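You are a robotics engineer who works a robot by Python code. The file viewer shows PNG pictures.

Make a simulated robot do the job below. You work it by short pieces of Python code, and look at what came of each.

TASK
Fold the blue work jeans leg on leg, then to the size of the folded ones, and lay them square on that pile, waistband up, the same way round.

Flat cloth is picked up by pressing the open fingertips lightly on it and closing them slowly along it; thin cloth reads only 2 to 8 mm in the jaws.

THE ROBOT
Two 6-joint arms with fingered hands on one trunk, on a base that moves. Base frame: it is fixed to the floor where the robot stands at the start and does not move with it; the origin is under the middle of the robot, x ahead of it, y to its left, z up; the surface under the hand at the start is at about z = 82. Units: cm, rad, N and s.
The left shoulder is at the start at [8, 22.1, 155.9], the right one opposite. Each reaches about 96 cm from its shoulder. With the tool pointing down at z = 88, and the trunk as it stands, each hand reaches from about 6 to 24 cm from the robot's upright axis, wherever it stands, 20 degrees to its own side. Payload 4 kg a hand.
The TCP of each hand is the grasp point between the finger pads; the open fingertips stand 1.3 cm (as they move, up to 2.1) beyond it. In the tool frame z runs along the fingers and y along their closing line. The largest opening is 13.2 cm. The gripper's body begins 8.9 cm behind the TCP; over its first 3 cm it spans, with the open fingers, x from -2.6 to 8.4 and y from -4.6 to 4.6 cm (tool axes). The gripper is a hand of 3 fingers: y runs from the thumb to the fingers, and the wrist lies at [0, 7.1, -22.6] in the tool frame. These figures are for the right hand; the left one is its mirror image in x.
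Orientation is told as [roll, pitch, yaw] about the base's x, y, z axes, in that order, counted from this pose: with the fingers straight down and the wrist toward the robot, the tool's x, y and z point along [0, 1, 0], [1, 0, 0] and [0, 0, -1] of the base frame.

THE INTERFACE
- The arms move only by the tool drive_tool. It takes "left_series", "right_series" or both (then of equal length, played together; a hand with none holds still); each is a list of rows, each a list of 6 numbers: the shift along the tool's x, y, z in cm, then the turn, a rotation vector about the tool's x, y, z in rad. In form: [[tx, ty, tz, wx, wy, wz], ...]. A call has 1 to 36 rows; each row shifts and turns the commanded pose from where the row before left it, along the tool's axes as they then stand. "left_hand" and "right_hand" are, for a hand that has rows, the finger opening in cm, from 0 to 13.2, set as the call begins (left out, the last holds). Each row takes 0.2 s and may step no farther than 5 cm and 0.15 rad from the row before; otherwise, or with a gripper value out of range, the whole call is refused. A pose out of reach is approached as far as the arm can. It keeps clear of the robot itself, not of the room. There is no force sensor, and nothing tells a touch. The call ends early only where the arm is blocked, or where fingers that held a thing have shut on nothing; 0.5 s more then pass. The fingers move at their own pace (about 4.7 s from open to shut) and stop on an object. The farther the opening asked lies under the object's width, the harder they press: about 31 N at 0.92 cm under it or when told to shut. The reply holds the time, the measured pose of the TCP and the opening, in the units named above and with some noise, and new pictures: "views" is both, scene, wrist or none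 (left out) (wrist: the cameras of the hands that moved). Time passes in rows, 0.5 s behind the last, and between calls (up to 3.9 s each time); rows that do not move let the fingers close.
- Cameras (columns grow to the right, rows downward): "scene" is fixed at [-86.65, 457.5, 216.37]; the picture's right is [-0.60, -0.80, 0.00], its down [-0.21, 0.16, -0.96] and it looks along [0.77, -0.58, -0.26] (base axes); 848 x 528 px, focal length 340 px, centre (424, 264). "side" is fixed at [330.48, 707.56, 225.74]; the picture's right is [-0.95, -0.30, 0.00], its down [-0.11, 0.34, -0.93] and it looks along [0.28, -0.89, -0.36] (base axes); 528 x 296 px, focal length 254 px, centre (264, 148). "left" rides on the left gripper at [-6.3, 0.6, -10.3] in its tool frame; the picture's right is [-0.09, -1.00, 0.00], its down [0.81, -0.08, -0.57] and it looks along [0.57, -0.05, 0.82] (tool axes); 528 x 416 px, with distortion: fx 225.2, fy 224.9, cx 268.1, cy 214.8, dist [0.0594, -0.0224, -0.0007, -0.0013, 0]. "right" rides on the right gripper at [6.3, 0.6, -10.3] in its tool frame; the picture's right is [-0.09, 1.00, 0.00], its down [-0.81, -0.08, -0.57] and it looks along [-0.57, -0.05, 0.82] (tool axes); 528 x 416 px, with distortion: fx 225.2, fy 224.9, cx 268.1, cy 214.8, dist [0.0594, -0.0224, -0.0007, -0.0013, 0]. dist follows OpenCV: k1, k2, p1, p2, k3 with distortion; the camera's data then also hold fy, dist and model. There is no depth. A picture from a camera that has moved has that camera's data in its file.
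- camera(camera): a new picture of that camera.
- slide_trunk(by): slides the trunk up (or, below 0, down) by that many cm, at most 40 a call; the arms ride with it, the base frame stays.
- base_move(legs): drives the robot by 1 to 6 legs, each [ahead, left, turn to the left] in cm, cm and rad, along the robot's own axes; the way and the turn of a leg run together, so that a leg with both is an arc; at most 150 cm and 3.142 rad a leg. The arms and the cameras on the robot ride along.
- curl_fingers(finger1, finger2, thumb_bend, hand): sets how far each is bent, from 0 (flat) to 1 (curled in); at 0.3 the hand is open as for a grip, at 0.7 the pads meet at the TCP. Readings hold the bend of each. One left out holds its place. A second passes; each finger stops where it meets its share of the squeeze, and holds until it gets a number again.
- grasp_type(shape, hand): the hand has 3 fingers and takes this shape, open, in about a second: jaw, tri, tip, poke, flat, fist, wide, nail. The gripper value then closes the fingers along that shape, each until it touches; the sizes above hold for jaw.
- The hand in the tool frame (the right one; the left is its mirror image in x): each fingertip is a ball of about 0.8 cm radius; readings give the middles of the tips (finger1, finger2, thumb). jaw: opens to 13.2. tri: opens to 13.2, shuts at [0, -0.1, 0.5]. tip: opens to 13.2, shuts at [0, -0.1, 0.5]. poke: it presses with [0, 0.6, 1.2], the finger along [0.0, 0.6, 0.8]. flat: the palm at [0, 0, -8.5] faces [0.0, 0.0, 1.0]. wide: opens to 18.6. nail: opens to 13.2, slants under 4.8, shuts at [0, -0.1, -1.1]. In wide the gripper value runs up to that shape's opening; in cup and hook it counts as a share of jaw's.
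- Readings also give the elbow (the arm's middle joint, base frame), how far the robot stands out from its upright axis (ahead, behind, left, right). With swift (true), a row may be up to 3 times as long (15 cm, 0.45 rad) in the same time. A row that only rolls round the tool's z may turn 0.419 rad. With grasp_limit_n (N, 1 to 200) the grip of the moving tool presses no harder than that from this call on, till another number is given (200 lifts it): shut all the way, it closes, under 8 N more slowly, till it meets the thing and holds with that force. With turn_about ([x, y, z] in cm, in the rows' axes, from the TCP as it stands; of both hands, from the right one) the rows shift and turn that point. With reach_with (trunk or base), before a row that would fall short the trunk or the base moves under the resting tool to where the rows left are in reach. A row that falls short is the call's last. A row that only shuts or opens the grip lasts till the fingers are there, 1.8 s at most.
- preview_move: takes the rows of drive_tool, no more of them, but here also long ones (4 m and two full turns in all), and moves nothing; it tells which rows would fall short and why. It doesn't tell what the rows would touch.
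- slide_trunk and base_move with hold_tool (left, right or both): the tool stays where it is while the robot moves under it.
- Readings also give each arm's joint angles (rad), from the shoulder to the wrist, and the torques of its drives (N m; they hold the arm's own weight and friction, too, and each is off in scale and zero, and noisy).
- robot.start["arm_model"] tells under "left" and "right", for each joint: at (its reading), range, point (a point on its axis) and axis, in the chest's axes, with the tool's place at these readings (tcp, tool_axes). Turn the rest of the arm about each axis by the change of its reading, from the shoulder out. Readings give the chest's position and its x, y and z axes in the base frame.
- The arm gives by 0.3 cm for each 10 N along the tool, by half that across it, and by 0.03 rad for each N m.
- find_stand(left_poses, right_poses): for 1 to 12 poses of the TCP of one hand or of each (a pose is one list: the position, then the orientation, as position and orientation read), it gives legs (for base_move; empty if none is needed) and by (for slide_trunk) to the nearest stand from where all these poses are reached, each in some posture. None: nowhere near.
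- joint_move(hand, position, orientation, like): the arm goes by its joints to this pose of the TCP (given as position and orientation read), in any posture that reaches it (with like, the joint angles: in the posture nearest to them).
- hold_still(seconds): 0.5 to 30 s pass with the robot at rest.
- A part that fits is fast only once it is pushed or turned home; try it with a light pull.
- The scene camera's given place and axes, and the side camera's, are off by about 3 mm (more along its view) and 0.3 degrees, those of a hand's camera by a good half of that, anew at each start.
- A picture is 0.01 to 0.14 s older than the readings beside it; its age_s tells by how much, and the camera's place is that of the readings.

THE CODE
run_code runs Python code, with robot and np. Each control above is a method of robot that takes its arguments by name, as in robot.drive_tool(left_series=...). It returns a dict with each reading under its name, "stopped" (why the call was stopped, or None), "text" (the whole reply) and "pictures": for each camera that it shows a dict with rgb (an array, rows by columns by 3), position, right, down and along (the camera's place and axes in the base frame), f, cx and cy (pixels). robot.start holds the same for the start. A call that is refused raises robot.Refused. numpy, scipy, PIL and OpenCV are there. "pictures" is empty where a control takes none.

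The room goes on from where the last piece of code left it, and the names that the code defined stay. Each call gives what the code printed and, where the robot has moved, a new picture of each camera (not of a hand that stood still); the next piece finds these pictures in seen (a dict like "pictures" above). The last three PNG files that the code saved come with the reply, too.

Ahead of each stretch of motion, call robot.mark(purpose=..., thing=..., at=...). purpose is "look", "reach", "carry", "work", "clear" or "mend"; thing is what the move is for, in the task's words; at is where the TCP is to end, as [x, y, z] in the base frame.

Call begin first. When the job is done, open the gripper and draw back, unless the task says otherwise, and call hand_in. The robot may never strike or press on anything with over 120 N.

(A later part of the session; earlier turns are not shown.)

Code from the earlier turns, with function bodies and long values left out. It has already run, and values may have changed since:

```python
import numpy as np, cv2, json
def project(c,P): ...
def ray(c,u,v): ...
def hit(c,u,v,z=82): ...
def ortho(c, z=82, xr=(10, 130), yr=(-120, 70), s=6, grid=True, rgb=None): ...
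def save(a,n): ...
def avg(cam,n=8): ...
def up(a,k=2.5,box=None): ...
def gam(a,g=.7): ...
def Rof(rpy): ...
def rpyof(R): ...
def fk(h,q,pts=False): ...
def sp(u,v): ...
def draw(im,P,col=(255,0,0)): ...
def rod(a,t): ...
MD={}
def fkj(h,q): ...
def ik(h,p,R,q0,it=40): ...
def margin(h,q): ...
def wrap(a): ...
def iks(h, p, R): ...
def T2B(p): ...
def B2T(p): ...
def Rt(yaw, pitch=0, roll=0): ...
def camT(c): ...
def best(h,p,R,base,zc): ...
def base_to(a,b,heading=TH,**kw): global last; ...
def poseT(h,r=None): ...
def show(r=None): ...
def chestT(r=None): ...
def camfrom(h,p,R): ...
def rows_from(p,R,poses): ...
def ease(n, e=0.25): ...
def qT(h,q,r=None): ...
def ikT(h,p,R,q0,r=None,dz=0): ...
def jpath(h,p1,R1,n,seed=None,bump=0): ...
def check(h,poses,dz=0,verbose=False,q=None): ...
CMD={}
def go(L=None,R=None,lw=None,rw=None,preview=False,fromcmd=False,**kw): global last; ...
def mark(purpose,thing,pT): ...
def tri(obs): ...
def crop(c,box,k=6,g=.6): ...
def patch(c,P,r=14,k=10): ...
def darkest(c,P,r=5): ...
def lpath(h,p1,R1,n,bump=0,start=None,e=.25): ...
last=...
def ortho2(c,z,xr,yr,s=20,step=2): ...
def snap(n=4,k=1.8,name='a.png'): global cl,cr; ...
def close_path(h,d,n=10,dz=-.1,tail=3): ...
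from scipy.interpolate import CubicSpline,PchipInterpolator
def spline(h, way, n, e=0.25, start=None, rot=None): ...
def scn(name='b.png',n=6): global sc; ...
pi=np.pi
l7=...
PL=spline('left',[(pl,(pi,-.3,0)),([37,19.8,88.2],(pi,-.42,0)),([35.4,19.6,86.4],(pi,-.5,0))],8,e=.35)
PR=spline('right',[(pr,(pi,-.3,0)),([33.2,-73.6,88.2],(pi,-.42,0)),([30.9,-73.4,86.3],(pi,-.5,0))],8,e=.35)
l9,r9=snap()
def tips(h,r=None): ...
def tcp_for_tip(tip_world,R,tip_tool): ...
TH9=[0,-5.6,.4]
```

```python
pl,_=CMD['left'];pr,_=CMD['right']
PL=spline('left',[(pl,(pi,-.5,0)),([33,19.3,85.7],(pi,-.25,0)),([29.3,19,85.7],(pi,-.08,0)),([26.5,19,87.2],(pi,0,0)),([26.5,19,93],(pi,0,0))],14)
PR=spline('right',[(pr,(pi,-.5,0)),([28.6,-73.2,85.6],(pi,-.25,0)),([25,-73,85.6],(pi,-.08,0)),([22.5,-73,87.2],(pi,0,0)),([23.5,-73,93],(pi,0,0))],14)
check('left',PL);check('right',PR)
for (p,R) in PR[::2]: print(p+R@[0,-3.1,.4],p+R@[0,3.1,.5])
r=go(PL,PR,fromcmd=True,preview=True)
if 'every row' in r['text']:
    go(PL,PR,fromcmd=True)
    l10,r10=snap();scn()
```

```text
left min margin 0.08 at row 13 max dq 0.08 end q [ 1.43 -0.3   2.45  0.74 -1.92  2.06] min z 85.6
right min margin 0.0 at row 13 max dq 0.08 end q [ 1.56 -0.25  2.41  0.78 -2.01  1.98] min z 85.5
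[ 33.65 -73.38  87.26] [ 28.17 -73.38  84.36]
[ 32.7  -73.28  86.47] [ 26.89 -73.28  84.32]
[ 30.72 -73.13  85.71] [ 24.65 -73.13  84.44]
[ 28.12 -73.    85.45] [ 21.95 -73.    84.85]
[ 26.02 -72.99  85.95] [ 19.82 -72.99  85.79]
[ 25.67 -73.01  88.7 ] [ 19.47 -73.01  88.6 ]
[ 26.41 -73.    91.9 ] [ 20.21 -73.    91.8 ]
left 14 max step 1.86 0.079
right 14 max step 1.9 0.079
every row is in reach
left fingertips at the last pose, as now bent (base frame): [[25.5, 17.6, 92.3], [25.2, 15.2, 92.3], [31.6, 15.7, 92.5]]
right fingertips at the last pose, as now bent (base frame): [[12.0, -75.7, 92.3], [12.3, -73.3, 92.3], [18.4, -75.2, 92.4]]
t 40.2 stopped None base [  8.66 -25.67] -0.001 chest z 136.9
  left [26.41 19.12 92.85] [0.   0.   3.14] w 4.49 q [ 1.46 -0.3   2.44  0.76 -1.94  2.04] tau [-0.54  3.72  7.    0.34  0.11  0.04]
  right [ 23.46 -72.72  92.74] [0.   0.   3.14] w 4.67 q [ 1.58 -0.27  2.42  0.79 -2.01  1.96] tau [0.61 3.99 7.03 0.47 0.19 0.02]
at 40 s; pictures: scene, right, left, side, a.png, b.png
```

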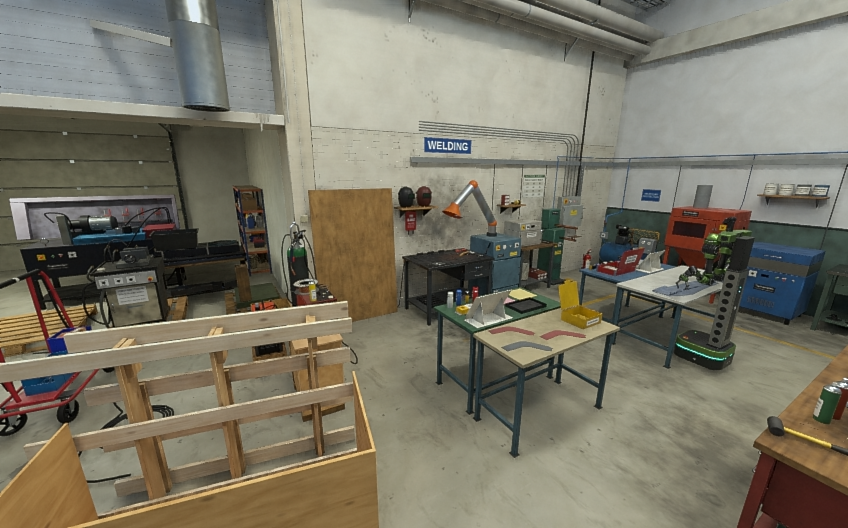

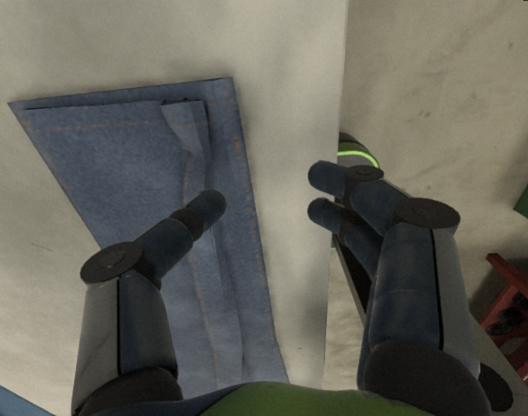

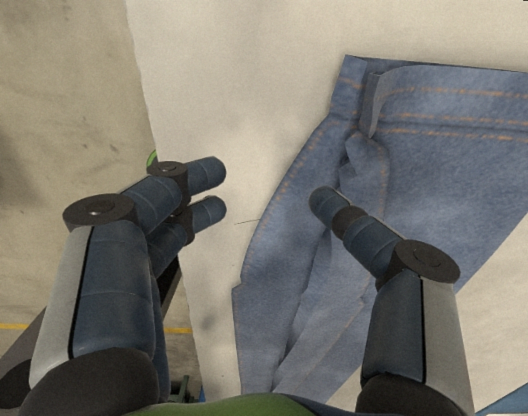

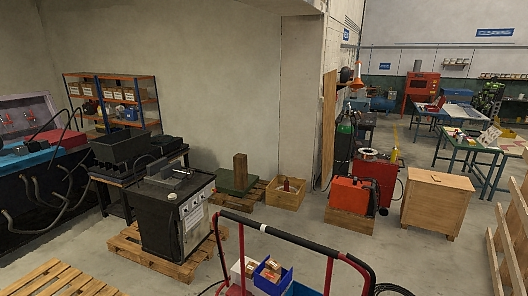

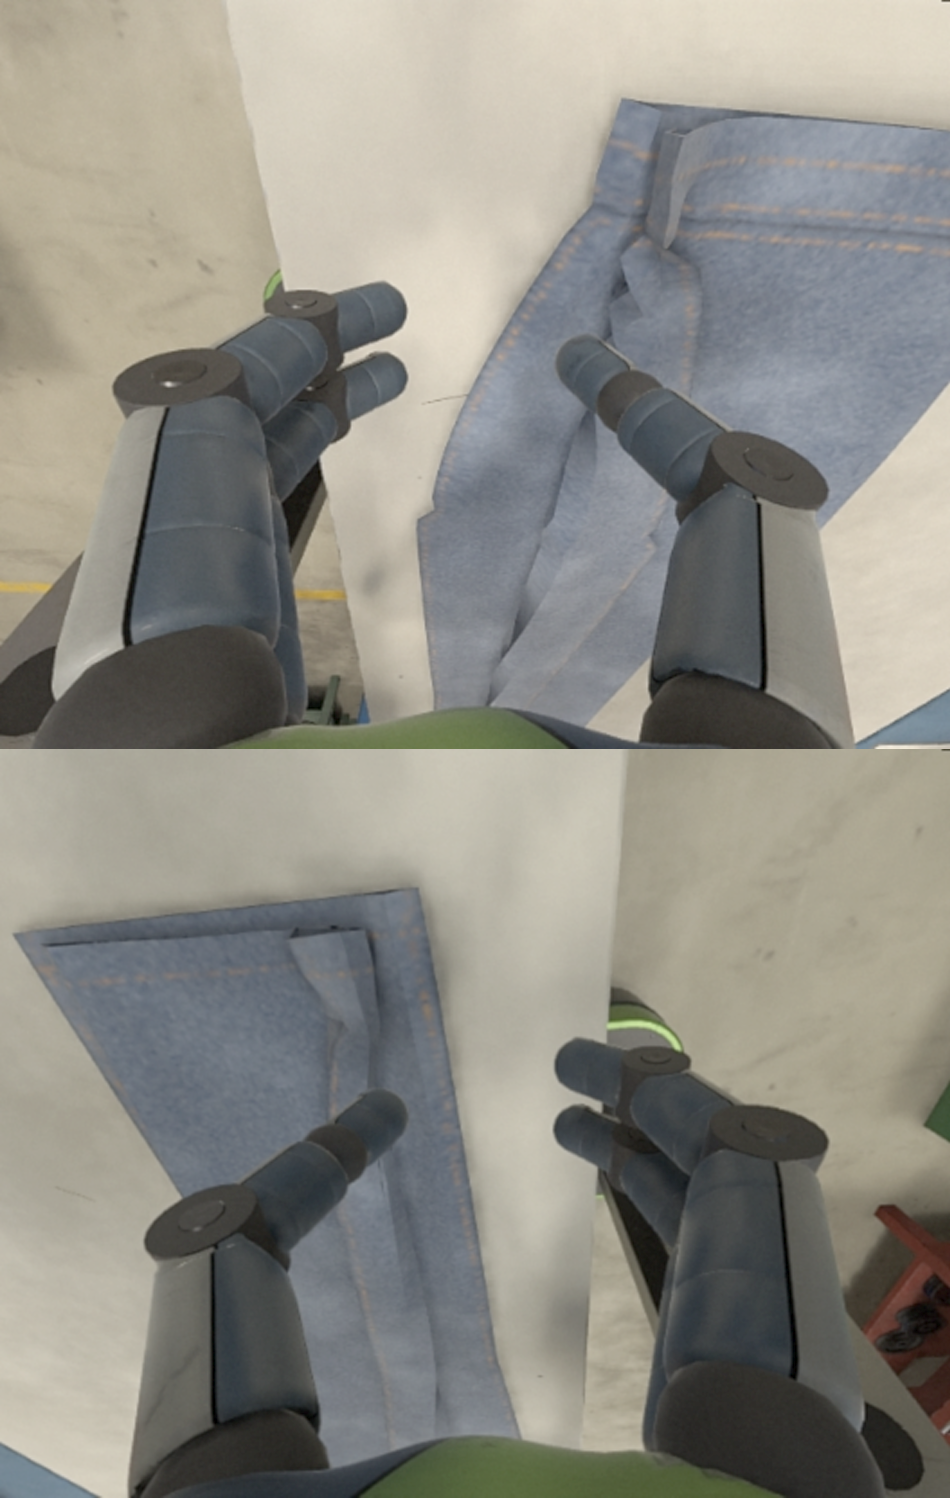

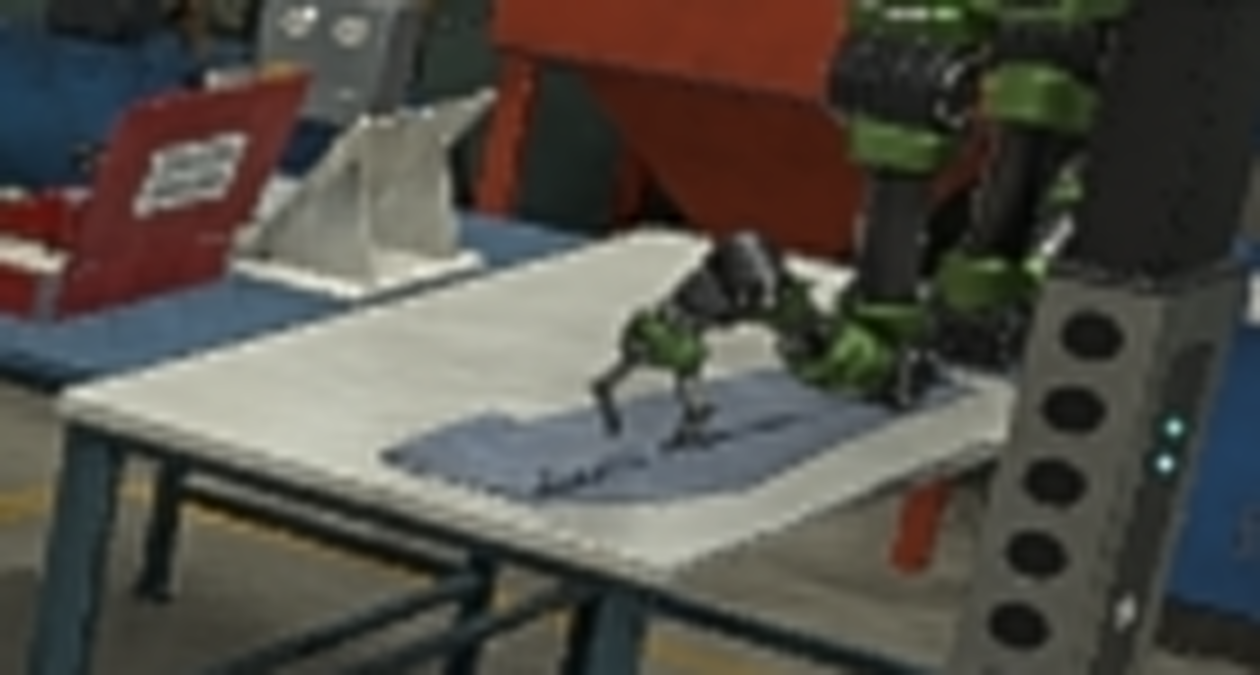

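```python
save(np.hstack([crop(l9,(170,30,350,416),3.4),crop(l10,(240,30,420,416),3.4)]),'a.png')
save(np.hstack([crop(r9,(200,70,380,400),3.6),crop(r10,(120,70,300,400),3.6)]),'b.png')
save(np.vstack([np.hstack([ortho2(l10,z,(20,58),(-26,30),12),ortho2(r10,z,(20,58),(-82,-26),12)]) for z in (83,84.5)]),'c.png')
```

```text
at 40 s; pictures: a.png, b.png, c.png
```

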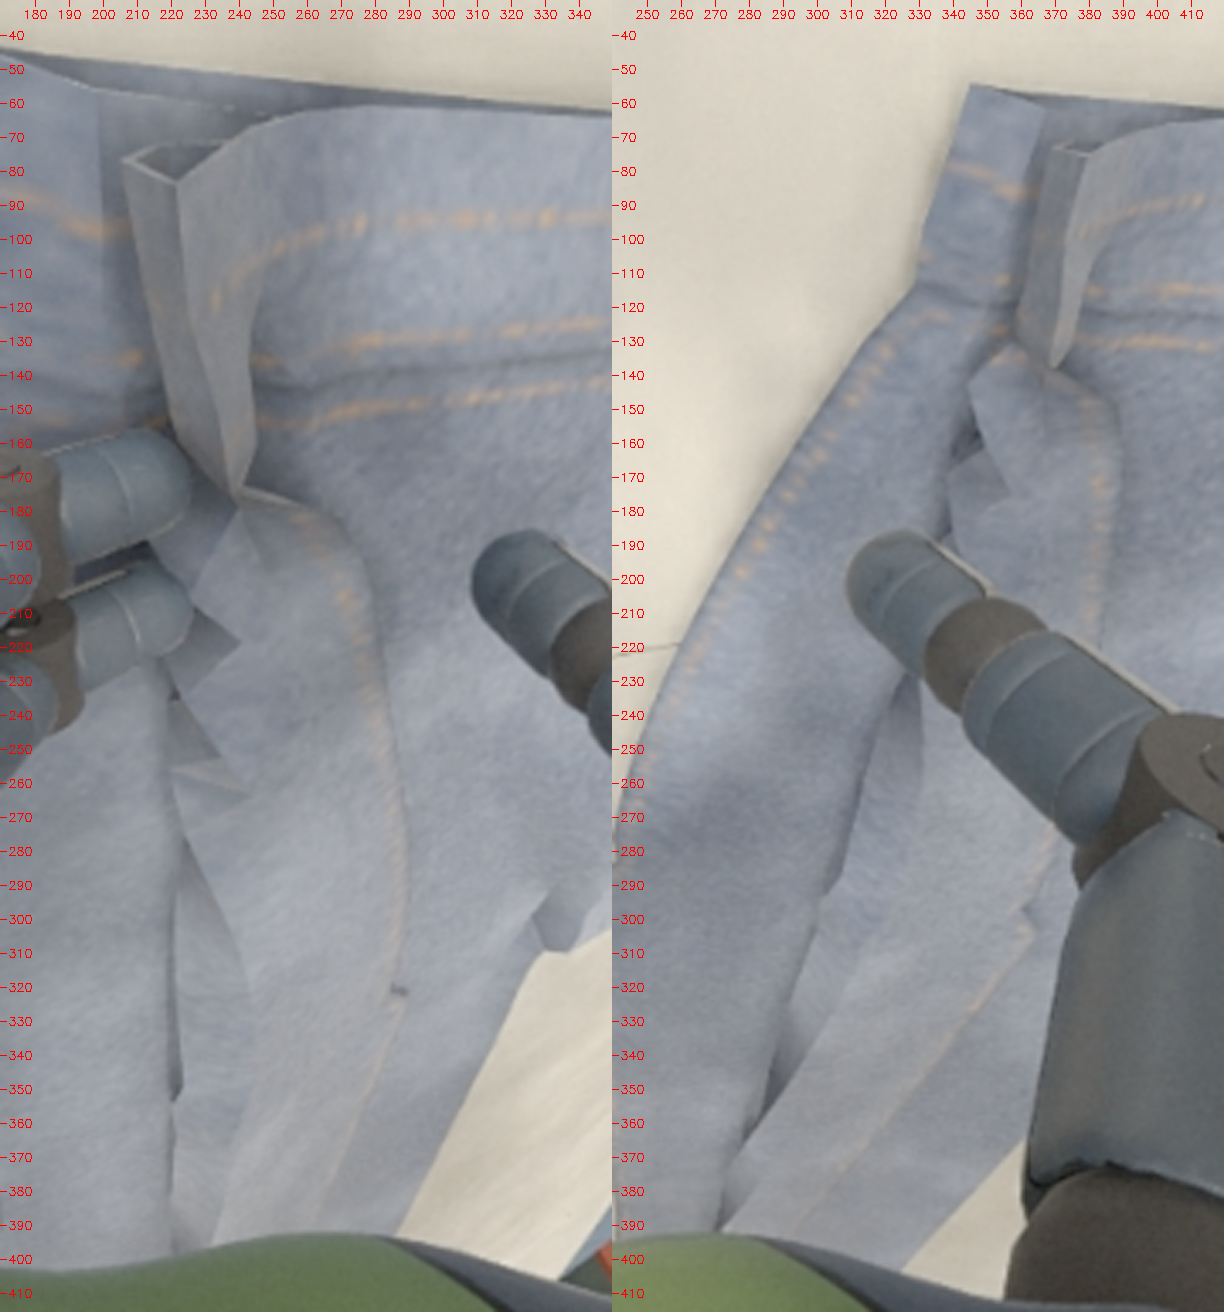

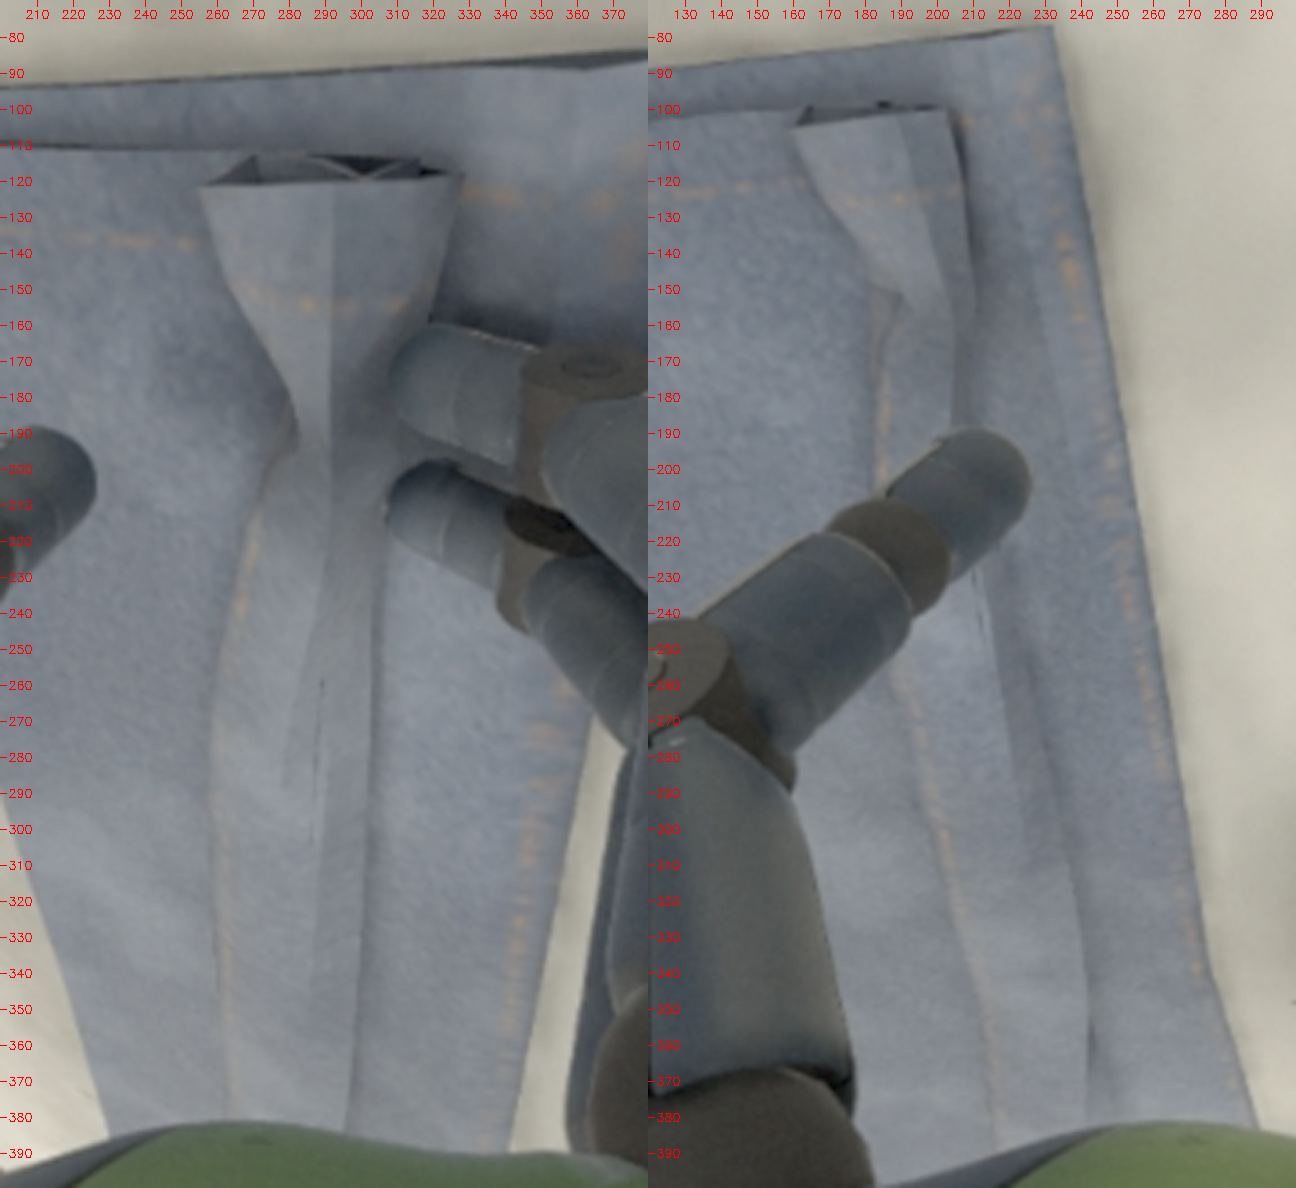

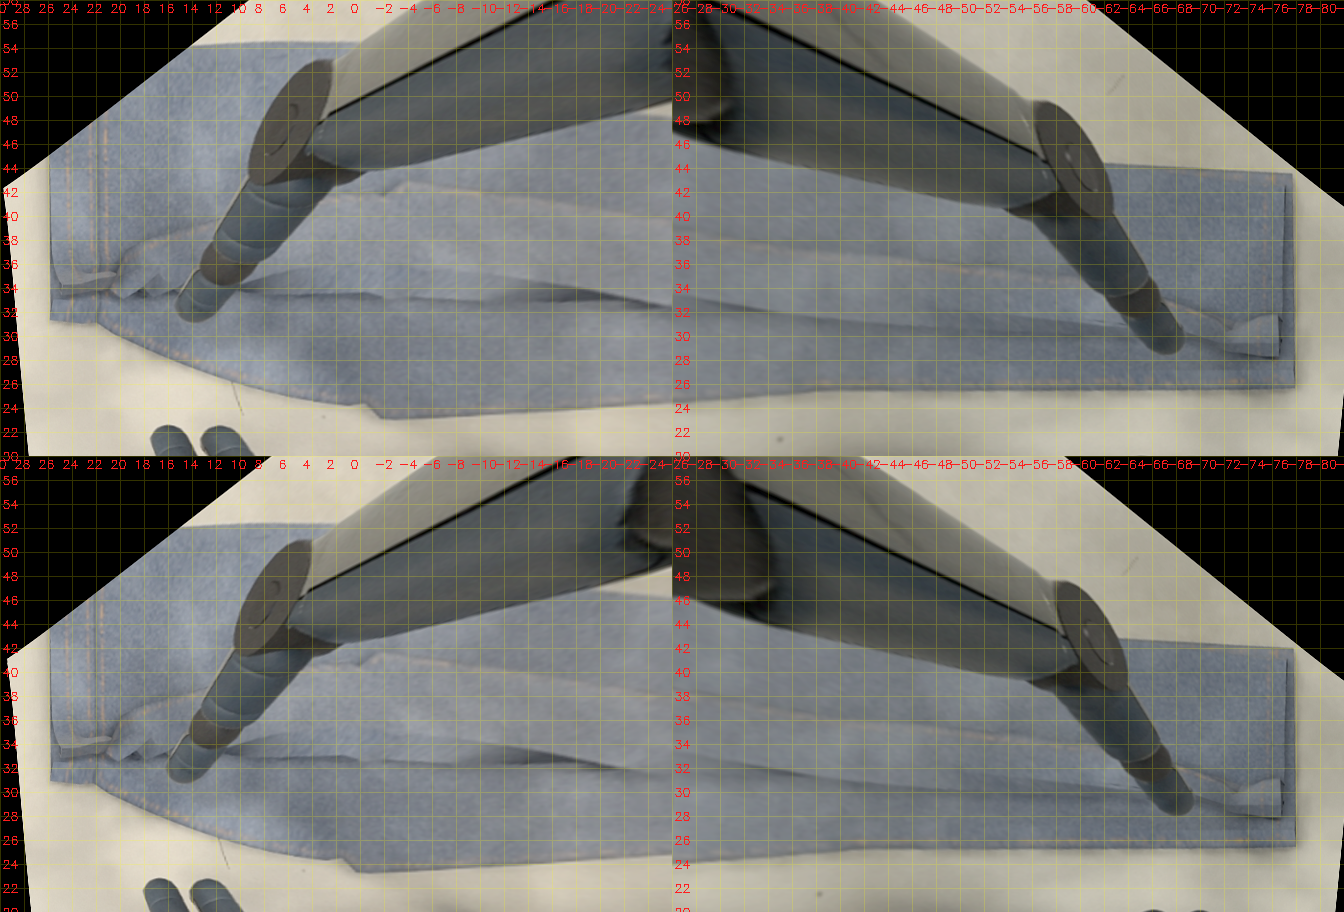

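```python
print('notch in',tri([(l9,284.5,321),(l10,359,297.5)]))
print('notch out',tri([(l9,289,323),(l10,364,303)]))
print('crease kink',tri([(l9,220.5,353),(l10,301.5,293)]))
print('waist corner',tri([(l9,222,83),(l10,379,75)]))
print('waist kink',tri([(l9,239,177),(l10,370,138)]))
print('hem flap corner',tri([(r9,255,121.5),(r10,160,105)]))
print('hem inner top corner',tri([(r9,143.5,106),(r10,24.5,109.5)]), tri([(r9,135.5,97),(r10,8,103)]))
print('fold corner',tri([(l9,458.5,71.5),(l7,423.5,70)]))
# flap edge height along the leg by comparing the two orthos
for z in (83,83.5,84,84.5,85):
    out=[]
    for c in (r9,r10):
        o=ortho(c,z,(30,42),(-58,-46),20,grid=False).astype(float)
        g=(o[...,0]-o[...,2]).mean(1);out.append(round(42-g.argmax()/20,2))
    for c in (l9,l10):
        o=ortho(c,z,(36,46),(-16,-6),20,grid=False).astype(float)
        g=(o[...,0]-o[...,2]).mean(1);out.append(round(46-g.argmax()/20,2))
    print(z,out)
```

```text
notch in (array([41.82, -2.33, 82.88]), [[-0.7, 0.1], [0.7, 0.2]])
notch out (array([42.78, -3.39, 82.96]), [[0.1, -0.0], [-0.1, -0.0]])
crease kink (array([33.19, -1.91, 83.04]), [[-0.4, -0.0], [0.3, 0.1]])
waist corner (array([33.44, 24.92, 84.98]), [[-0.1, -0.1], [0.0, 0.0]])
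waist kink (array([34.04, 20.98, 85.5 ]), [[0.9, 0.2], [-0.6, -0.2]])
hem flap corner (array([ 29.9 , -77.29,  87.62]), [[5.5, 7.3], [-4.7, -4.3]])
hem inner top corner (array([ 42.15, -77.12,  83.41]), [[0.5, 0.9], [-0.8, -0.8]]) (array([ 44.02, -77.59,  82.5 ]), [[0.3, 0.5], [-0.5, -0.5]])
fold corner (array([53.57, 26.  , 83.23]), [[-0.1, 0.1], [0.0, 0.0]])
83 [np.float64(35.95), np.float64(42.0), np.float64(41.9), np.float64(41.9)]
83.5 [np.float64(35.55), np.float64(41.85), np.float64(40.95), np.float64(41.5)]
84 [np.float64(35.1), np.float64(41.65), np.float64(40.25), np.float64(40.45)]
84.5 [np.float64(34.7), np.float64(41.5), np.float64(39.75), np.float64(46.0)]
85 [np.float64(34.4), np.float64(41.05), np.float64(46.0), np.float64(46.0)]
at 40 s; pictures: none, as the robot has not moved
```

```python
def chk2(h,poses,base,zc,q=None):
    mm=[];qs=[]
    for i,(p,R) in enumerate(poses):
        pp=np.array(p,float)-[base[0]+.3,base[1],zc]
        if q is None:
            s=iks(h,pp,R)
            if not s: return -9,None
            q=s[0]
        q,e=ik(h,pp,R,q)
        mm.append(margin(h,q).min() if e<.1 else -9);qs.append(q)
    return min(mm),qs
def seg(way,n=12): return spline(None,way,n,e=0)
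hp=pi/2
rakeL=seg([([46,-1.5,88],(hp,0,0)),([46,-1.5,84],(hp,0,0)),([35,-1.5,84],(hp,0,0)),([22,-1.5,84],(hp,0,0)),([22,-1.5,92],(hp,0,0))])
rakeR=seg([([41,-45,88],(-hp,0,0)),([41,-45,84],(-hp,0,0)),([33,-45,84],(-hp,0,0)),([24,-45,84],(-hp,0,0)),([24,-45,92],(-hp,0,0))])
hemR=seg([([35,-75,83.5],(-hp,0,0)),([35,-68,98],(-hp,0,0)),([35,-45,111],(-hp,0,0)),([35,-24,100],(-hp,0,-.2)),([35,-14,86],(-hp,0,-.3))])
wL=seg([([41,24,83.5],(hp,0,0)),([41,16,99],(hp,0,0)),([41,-10,114],(hp,0,0)),([41,-32,102],(hp,0,.2)),([41,-42,87],(hp,0,.3))])
for ba in (-5,-10,-15,-20):
    for zc in (137,143,149,155):
        print(ba,zc,[round(chk2(h,P,(ba,-26),zc)[0],2) for h,P in (('left',rakeL),('right',rakeR),('right',hemR),('left',wL))])
```

```text
-5 137 [np.float64(-0.24), np.float64(-0.08), np.float64(-0.52), np.float64(-0.46)]
-5 143 [np.float64(-0.1), np.float64(0.07), np.float64(-0.44), np.float64(-0.38)]
-5 149 [np.float64(0.04), np.float64(0.21), np.float64(-0.33), np.float64(-0.28)]
-5 155 [np.float64(0.18), np.float64(0.34), np.float64(-0.21), np.float64(-0.16)]
-10 137 [np.float64(-0.21), np.float64(-0.08), np.float64(-0.46), np.float64(-0.4)]
-10 143 [np.float64(-0.07), np.float64(0.06), np.float64(-0.37), np.float64(-0.31)]
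-10 149 [np.float64(0.06), np.float64(0.2), np.float64(-0.27), np.float64(-0.22)]
-10 155 [np.float64(0.2), np.float64(0.33), np.float64(-0.15), -9]
-15 137 [np.float64(-0.18), np.float64(-0.07), np.float64(-0.4), np.float64(-0.33)]
-15 143 [np.float64(-0.05), np.float64(0.07), np.float64(-0.31), np.float64(-0.25)]
-15 149 [np.float64(0.08), np.float64(0.2), np.float64(-0.21), -9]
-15 155 [-9, np.float64(0.33), np.float64(-0.1), -9]
-20 137 [np.float64(-0.15), np.float64(-0.05), np.float64(-0.33), np.float64(-0.26)]
-20 143 [np.float64(-0.02), np.float64(0.08), np.float64(-0.25), -9]
-20 149 [-9, np.float64(0.21), np.float64(-0.15), -9]
-20 155 [-9, -9, -9, -9]
at 40 s; pictures: none, as the robot has not moved
```

```python
# analytic IK (ideal geometry), fast, for planning
def geo(h):
    m=MD[h];P=m['P'];A=m['A']
    sh=P[1];el=P[3];wr=P[5]
    return sh,np.linalg.norm(el-sh),np.linalg.norm(wr-el)
GEO={h:geo(h) for h in MD}
mR=MD['right'];WT=mR['T'].T@(mR['P'][5]-mR['tcp']);FA=mR['T'].T@mR['A'][6]
print(GEO,WT,FA)
def fastm(h,p,R,base,zc,hd=0):
    Rz=rod(np.array([0,0,1.]),-hd)
    p=Rz@(np.array(p,float)-[base[0],base[1],zc]);R=Rz@R
    if h=='left':
        M=np.diag([1,-1,1.]);p=M@p;R=M@R@np.diag([-1,1,1.])
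    sh,l1,l2=GEO['right'];w=p+R@WT-sh-[.3,0,0];d=np.linalg.norm(w)
    if d>l1+l2-.3: return -1-(d-l1-l2)/10,None
    az=np.arctan2(w[1],w[0]);rr=np.hypot(w[0],w[1]);dn=np.arctan2(-w[2],rr)
    a1=np.arccos(np.clip((l1*l1+d*d-l2*l2)/(2*l1*d),-1,1));a2=np.arccos(np.clip((l2*l2+d*d-l1*l1)/(2*l2*d),-1,1))
    q1=-az;q2=mR['at'][1]+(0.7882-(dn+a1));q4=mR['at'][3]+((a1+a2)-0.4308)
    Rf=rod(mR['A'][0],q1-mR['at'][0])@rod(mR['A'][1],q2-mR['at'][1])@rod(mR['A'][3],q4-mR['at'][3])
    f=Rf@mR['A'][4];n=Rf@mR['A'][5];a=R@FA
    q6=-np.arccos(np.clip(f@a,-1,1));n2=np.cross(a,f);n2/=np.linalg.norm(n2)+1e-9
    q5=np.arctan2(np.cross(n,n2)@f,n@n2)
    n3=R@(mR['T'].T@mR['A'][5]);q7=np.arctan2(np.cross(n2,n3)@a,n2@n3)
    q=np.array([q1,q2,0,q4,q5,q6,q7]);return min(margin('right',q).min(),-q6-.15),q
for h in ('left','right'):
    p,R=poseT(h);print(fastm(h,p,R,(8.7,-25.7),136.9),last[h+'_joint angles'])
```

```text
{'left': (array([ 7.43, 22.22,  0.02]), np.float64(37.68514959503279), np.float64(34.417264563006746)), 'right': (array([  7.43, -21.95,   0.06]), np.float64(37.68888828288784), np.float64(34.41023248976966))} [  0.01   7.07 -22.56] [ 0.   -0.64  0.77]
(np.float64(0.07739000258478645), array([ 1.45, -0.31,  0.  ,  2.45,  0.75, -1.93,  2.04])) [1.463, -0.297, 0.0, 2.445, 0.757, -1.939, 2.039]
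(np.float64(0.004369015877136562), array([ 1.57, -0.25,  0.  ,  2.4 ,  0.78, -2.  ,  1.97])) [1.583, -0.267, 0.0, 2.417, 0.792, -2.007, 1.963]
at 40 s; pictures: none, as the robot has not moved
```

```python
def foldm(h,yaw,pts,base,zc):
    m=9;rolls=[]
    for p,rs in pts:
        b=max((fastm(h,p,Rt(yaw,0,r),base,zc)[0],r) for r in rs);m=min(m,b[0]);rolls.append(b[1])
    return m,rolls
free=[-.9,-.6,-.3,0,.3,.6,.9]
hem=[([35,-75,83.5],[0]),([35,-66,98],free),([35,-45,111],free),([35,-24,100],free),([35,-14,86],[0,-.3])]
wst=[([41,24,83.5],[0]),([41,14,99],free),([41,-10,114],free),([41,-32,102],free),([41,-42,87],[0,.3])]
for nm,pts in (('hem',hem),('waist',wst)):
  for h in ('right','left'):
    for yaw in (hp,-hp):
        res=[]
        for ba in (5,-3,-11,-19):
            for bb in range(-86,16,10):
                for zc in (134,140,146,152,157):
                    m,r=foldm(h,yaw,pts,(ba,bb),zc);res.append((round(m,2),ba,bb,zc,r))
        res.sort(key=lambda x:-x[0])
        print(nm,h,round(yaw,1),[tuple(map(lambda v:v if isinstance(v,list) else float(v),x)) for x in res[:2]],'| at b=-26',[x for x in res if x[2]==-26][0])
```

```text
hem right 1.6 [(0.24, -3.0, -6.0, 157.0, [0, -0.9, -0.6, 0.9, 0]), (0.22, 5.0, 4.0, 152.0, [0, -0.3, -0.9, 0.3, 0])] | at b=-26 (np.float64(-0.03), -19, -26, 140, [0, -0.9, -0.9, 0.9, 0])
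hem right -1.6 [(0.33, 5.0, -46.0, 157.0, [0, -0.6, 0.9, 0.3, 0]), (0.22, -11.0, -36.0, 152.0, [0, -0.9, 0.9, 0.6, 0])] | at b=-26 (np.float64(0.08), -19, -26, 146, [0, -0.9, 0.9, 0.6, 0])
hem left 1.6 [(0.22, 5.0, -46.0, 157.0, [0, -0.9, -0.9, 0.6, 0]), (0.17, -11.0, -56.0, 152.0, [0, -0.6, -0.9, 0.9, 0])] | at b=-26 (np.float64(-1.11), 5, -26, 134, [0, -0.9, -0.6, -0.9, 0])
hem left -1.6 [(0.31, -3.0, -86.0, 157.0, [0, -0.6, 0.6, 0.9, 0]), (0.27, 5.0, -86.0, 157.0, [0, -0.6, 0.6, 0.9, 0])] | at b=-26 (np.float64(-2.37), 5, -26, 134, [0, -0.9, -0.9, -0.9, -0.3])
waist right 1.6 [(0.06, -11.0, 14.0, 146.0, [0, 0.9, -0.9, -0.9, 0]), (0.01, -3.0, 14.0, 146.0, [0, 0.9, -0.9, -0.9, 0])] | at b=-26 (np.float64(-2.64), 5, -26, 134, [0, 0.9, -0.9, -0.9, 0.3])
waist right -1.6 [(0.1, -3.0, 4.0, 152.0, [0, 0.6, 0.9, -0.9, 0]), (0.08, -3.0, 4.0, 157.0, [0, 0.6, 0.9, -0.9, 0])] | at b=-26 (np.float64(-1.4), 5, -26, 134, [0, 0.9, 0.6, 0.9, 0])
waist left 1.6 [(0.25, 5.0, -16.0, 157.0, [0, 0.9, -0.6, -0.9, 0]), (0.18, -3.0, -16.0, 152.0, [0, 0.9, -0.9, -0.6, 0])] | at b=-26 (np.float64(0.1), -11, -26, 146, [0, 0.9, -0.9, -0.9, 0])
waist left -1.6 [(0.16, 5.0, -46.0, 157.0, [0, 0.9, 0.6, -0.9, 0]), (0.09, -3.0, -46.0, 152.0, [0, 0.6, 0.9, -0.9, 0])] | at b=-26 (np.float64(-0.07), -11, -26, 140, [0, 0.9, 0.9, -0.9, 0])
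at 40 s; pictures: none, as the robot has not moved
```

```python
mark('mend','blue work jeans, turn the folded-back seam out',[46,-1.5,88])
last=robot.slide_trunk(by=14,hold_tool='both');show()
base_to(-6,-26,hold_tool='both');show()
PL=lpath('left',[45.5,-1.5,89],Rt(hp),20,bump=2)
PR=lpath('right',[40.5,-46,89],Rt(-hp),20,bump=2)
check('left',PL);check('right',PR)
r=go(PL,PR,preview=True)
if 'every row' in r['text']:
    go(PL,PR,lw=13.2,rw=13.2)
    l11,r11=snap()
    print(tips('left'),tips('right'))
```

```text
t 42.7 stopped None base [  8.66 -25.67] -0.001 chest z 150.77
  left [26.48 19.1  92.77] [0.   0.   3.14] w 4.49 q [ 1.46 -0.4   2.1   0.7  -1.6   1.74] tau [-0.93  1.48  7.21  0.32  0.08 -0.07]
  right [ 23.42 -72.71  92.73] [-0.    0.    3.14] w 4.67 q [ 1.58 -0.37  2.07  0.71 -1.68  1.65] tau [ 0.77  1.83  7.35  0.46  0.16 -0.06]
t 46.4 stopped None base [ -5.55 -26.64] 0.005 chest z 150.76
  left [26.78 19.13 92.84] [0.   0.   3.14] w 4.49 q [ 0.94 -0.24  1.98  0.57 -1.32  2.18] tau [ 0.18  4.99  7.14  0.33  0.42 -0.06]
  right [ 23.89 -72.69  92.77] [-0.    0.    3.14] w 4.67 q [ 1.04 -0.27  2.    0.6  -1.37  2.1 ] tau [0.54 4.92 7.6  0.46 0.31 0.03]
left min margin 0.28 at row 19 max dq 0.06 end q [ 0.22  0.18  1.42  0.69 -1.73  1.41] min z 89.0
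right min margin 0.32 at row 19 max dq 0.06 end q [ 0.12  0.01  1.61  0.7  -1.69  1.52] min z 89.0
left 20 max step 1.79 0.096
right 20 max step 2.0 0.096
every row is in reach
left fingertips at the last pose, as now bent (base frame): [[46.5, -3.5, 88.5], [44.1, -3.3, 88.5], [44.6, -9.7, 88.6]]
right fingertips at the last pose, as now bent (base frame): [[35.9, -53.4, 88.6], [33.6, -53.1, 88.5], [35.4, -47.0, 88.6]]
t 51.1 stopped None base [ -5.55 -26.63] 0.005 chest z 150.76
  left [45.42 -1.45 89.03] [0.   0.   1.57] w 13.07 q [ 0.23  0.16  1.44  0.69 -1.74  1.42] tau [-0.8  12.82  6.98  0.43 -0.08  0.02]
  right [ 40.43 -46.    89.04] [ 0.    0.   -1.57] w 13.16 q [ 0.12  0.    1.64  0.7  -1.7   1.52] tau [ 0.77  9.37  7.26  0.51  0.14 -0.02]
[[46.63  5.95 88.48]
 [44.24  5.92 88.47]
 [45.38 -8.96 88.58]] [[ 41.66 -53.36  88.55]
 [ 39.24 -53.35  88.6 ]
 [ 40.47 -38.56  88.58]]
at 51 s; pictures: scene, right, left, side, a.png
```

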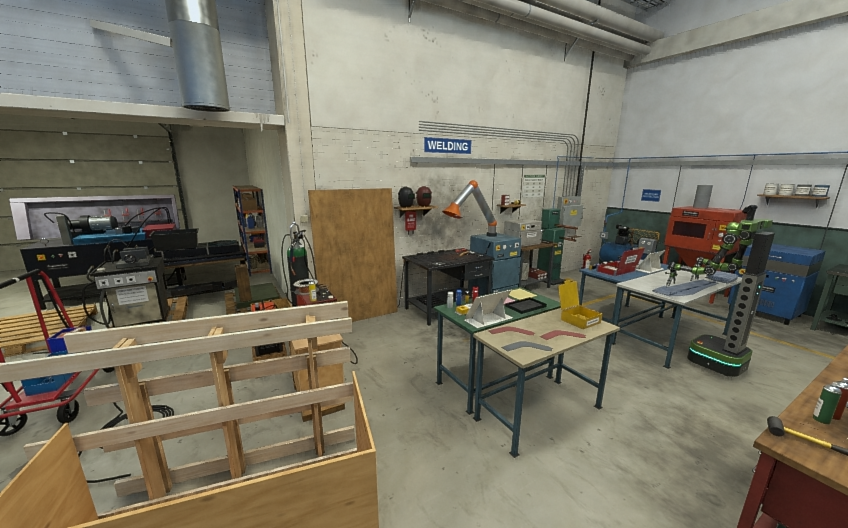

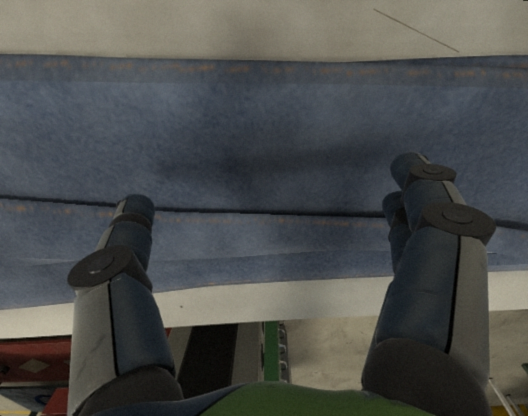

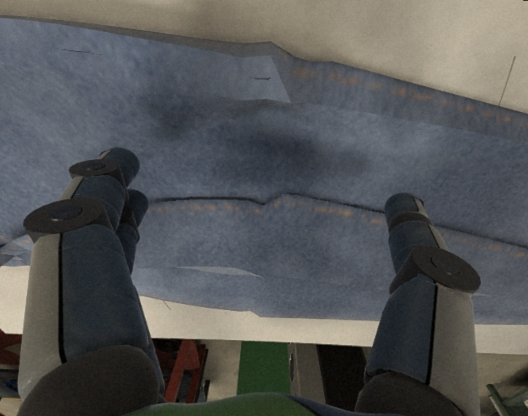

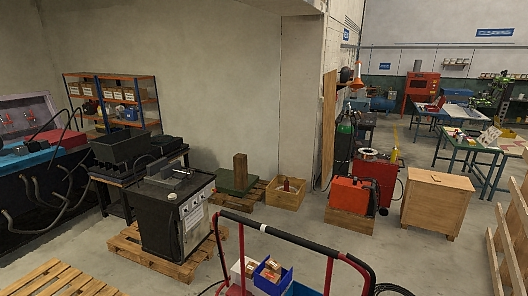

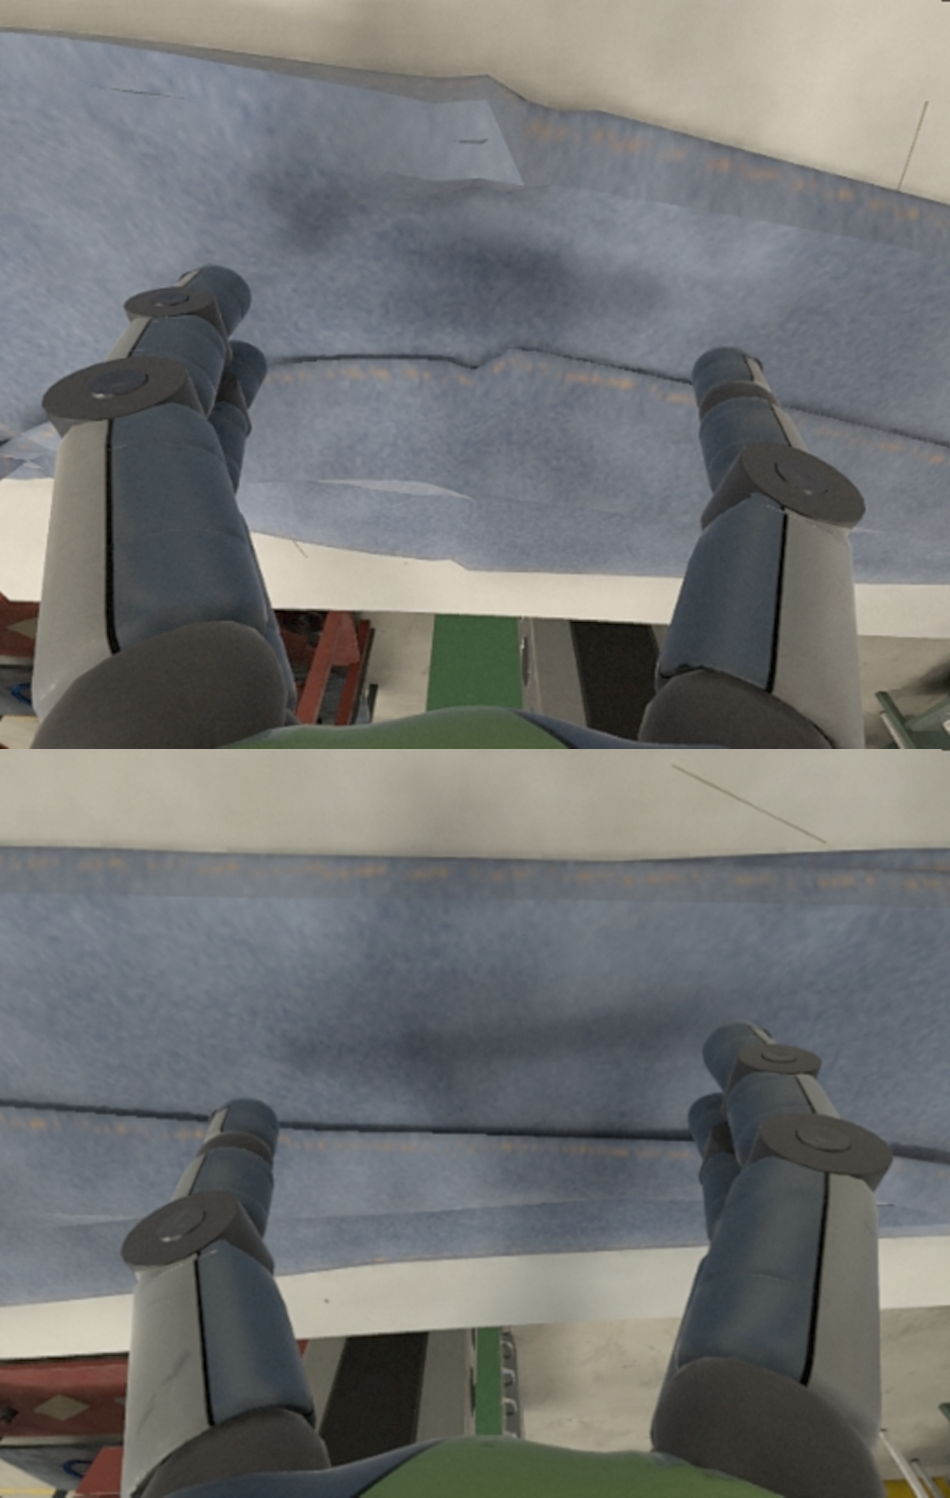

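```python
save(np.vstack([crop(l11,(200,150,360,230),8),crop(r11,(180,180,340,250),8)]),'a.png')
print('notch in',tri([(l9,284.5,321),(l10,359,297.5),(l11,265.5,205)]))
print('notch out',tri([(l9,289,323),(l10,364,303),(l11,286,194.3)]))
def stitch(c,z,ar,br):
    o=ortho(c,z,ar,br,20,grid=False).astype(float);g=cv2.GaussianBlur((o[...,0]-o[...,2]).mean(1)[:,None],(0,0),2)[:,0]
    g=g-cv2.GaussianBlur(g[:,None],(0,0),12)[:,0];g[:10]=-9;g[-10:]=-9
    return round(float(ar[1]-g.argmax()/20),2)
for z in (82.6,83,83.4,83.8):
    print(z,[stitch(c,z,(33,39),(-52,-49)) for c in (r9,r10,r11)],[stitch(c,z,(38,44),(-8,-5)) for c in (l9,l10,l11)])
save(np.hstack([ortho2(l11,83,(20,56),(-22,20),15),ortho2(r11,83,(20,56),(-66,-24),15)]),'b.png')
```

```text
notch in (array([41.45, -1.54, 83.31]), [[-0.6, 0.9], [0.9, -0.6], [0.4, 0.2]])
notch out (array([42.61, -3.09, 83.14]), [[0.0, 0.5], [-0.1, -0.2], [-0.1, -0.4]])
82.6 [36.15, 35.65, 33.65] [42.9, 42.7, 41.0]
83 [35.9, 35.45, 33.9] [42.2, 42.2, 41.25]
83.4 [35.65, 35.25, 34.2] [41.7, 41.8, 41.5]
83.8 [35.4, 35.05, 34.5] [41.2, 41.4, 41.75]
at 51 s; pictures: a.png, b.png
```

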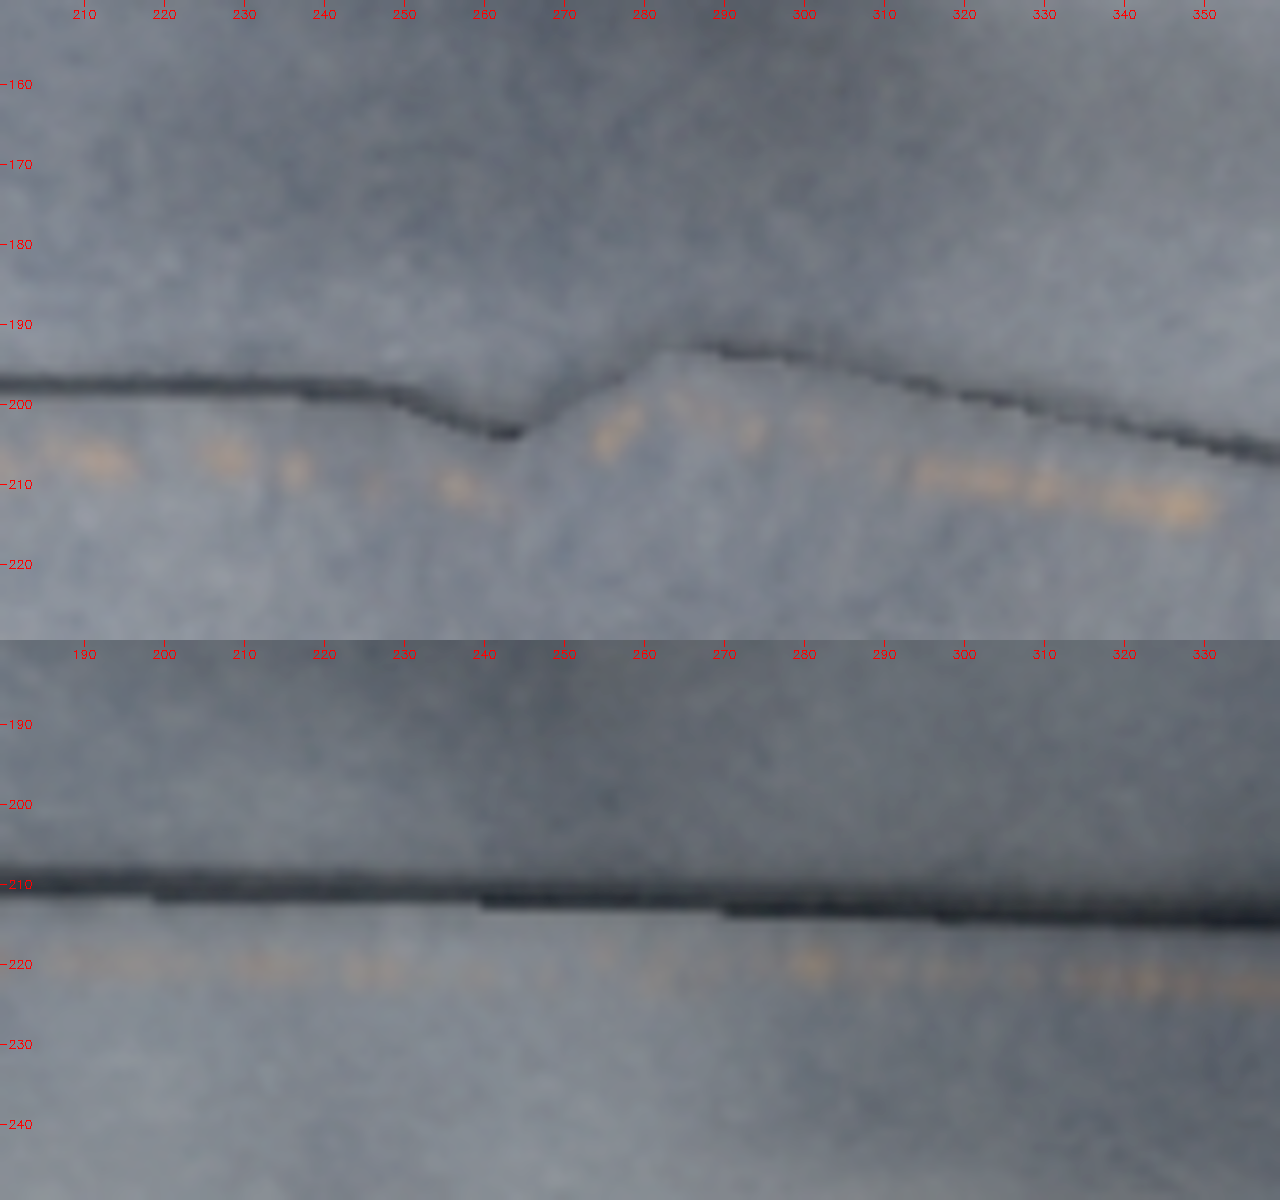

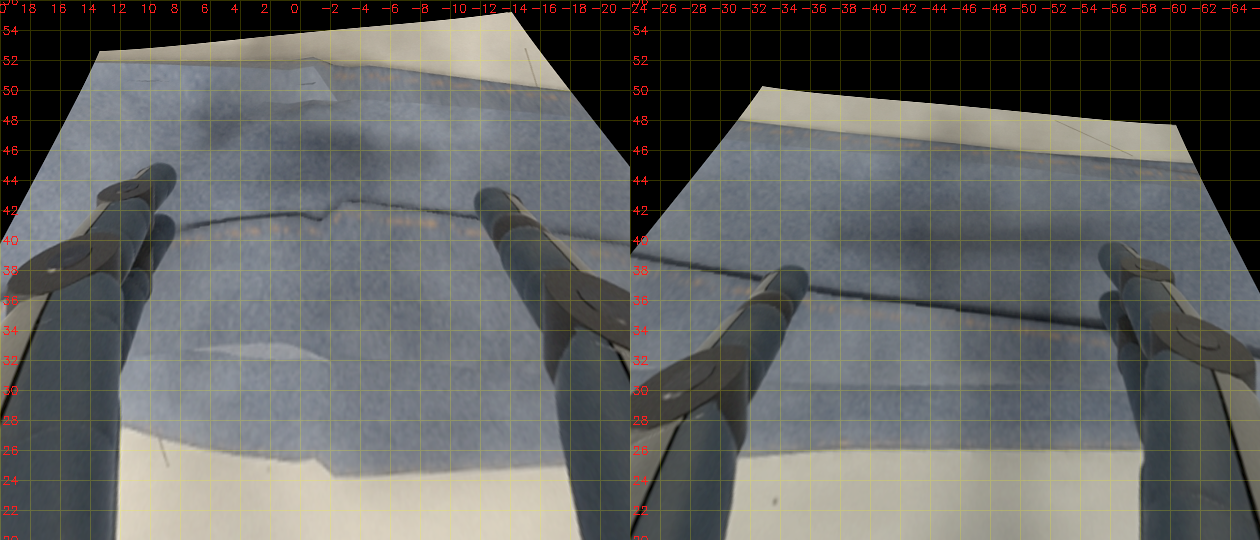

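```python
pl,_=CMD['left'];pr,_=CMD['right']
def poly(way,n,e=.2,sm=2):
    # path along a polyline (by waypoint index), lightly smoothed
    P=np.array([np.r_[w[0],w[1]] for w in way],float);t=np.linspace(0,1,len(way))
    f=PchipInterpolator(t,P);return [(f(s)[:3],Rt(*f(s)[3:])) for s in ease(n,e)]
PL=poly([(pl,(hp,0,0)),([44.8,-1.5,84.25],(hp,0,0)),([40.5,-1.5,84.2],(hp,0,0)),([36,-1.5,84.2],(hp,0,0)),([32,-1.5,84.2],(hp,0,0))],16)
PR=poly([(pr,(-hp,0,0)),([39,-46,84.4],(-hp,0,0)),([36,-46,84.35],(-hp,0,0)),([33,-46,84.35],(-hp,0,0)),([30.5,-46,84.35],(-hp,0,0))],16)
mark('mend','blue work jeans, turn the folded-back seam out',[23,-1.5,85])
go(PL,PR,fromcmd=True)
l12,r12=snap();scn()
```

```text
t 54.8 stopped None base [ -5.55 -26.63] 0.005 chest z 150.76
  left [31.86 -1.46 84.23] [0.   0.   1.57] w 13.09 q [ 0.33 -0.17  1.67  0.66 -1.72  1.27] tau [-0.87  6.    6.57  0.29 -0.19 -0.04]
  right [ 30.45 -46.02  84.35] [ 0.    0.   -1.57] w 13.16 q [ 0.17 -0.25  1.74  0.69 -1.61  1.4 ] tau [ 0.86  3.91  7.34  0.48 -0.05 -0.04]
at 55 s; pictures: scene, right, left, side, a.png, b.png
```

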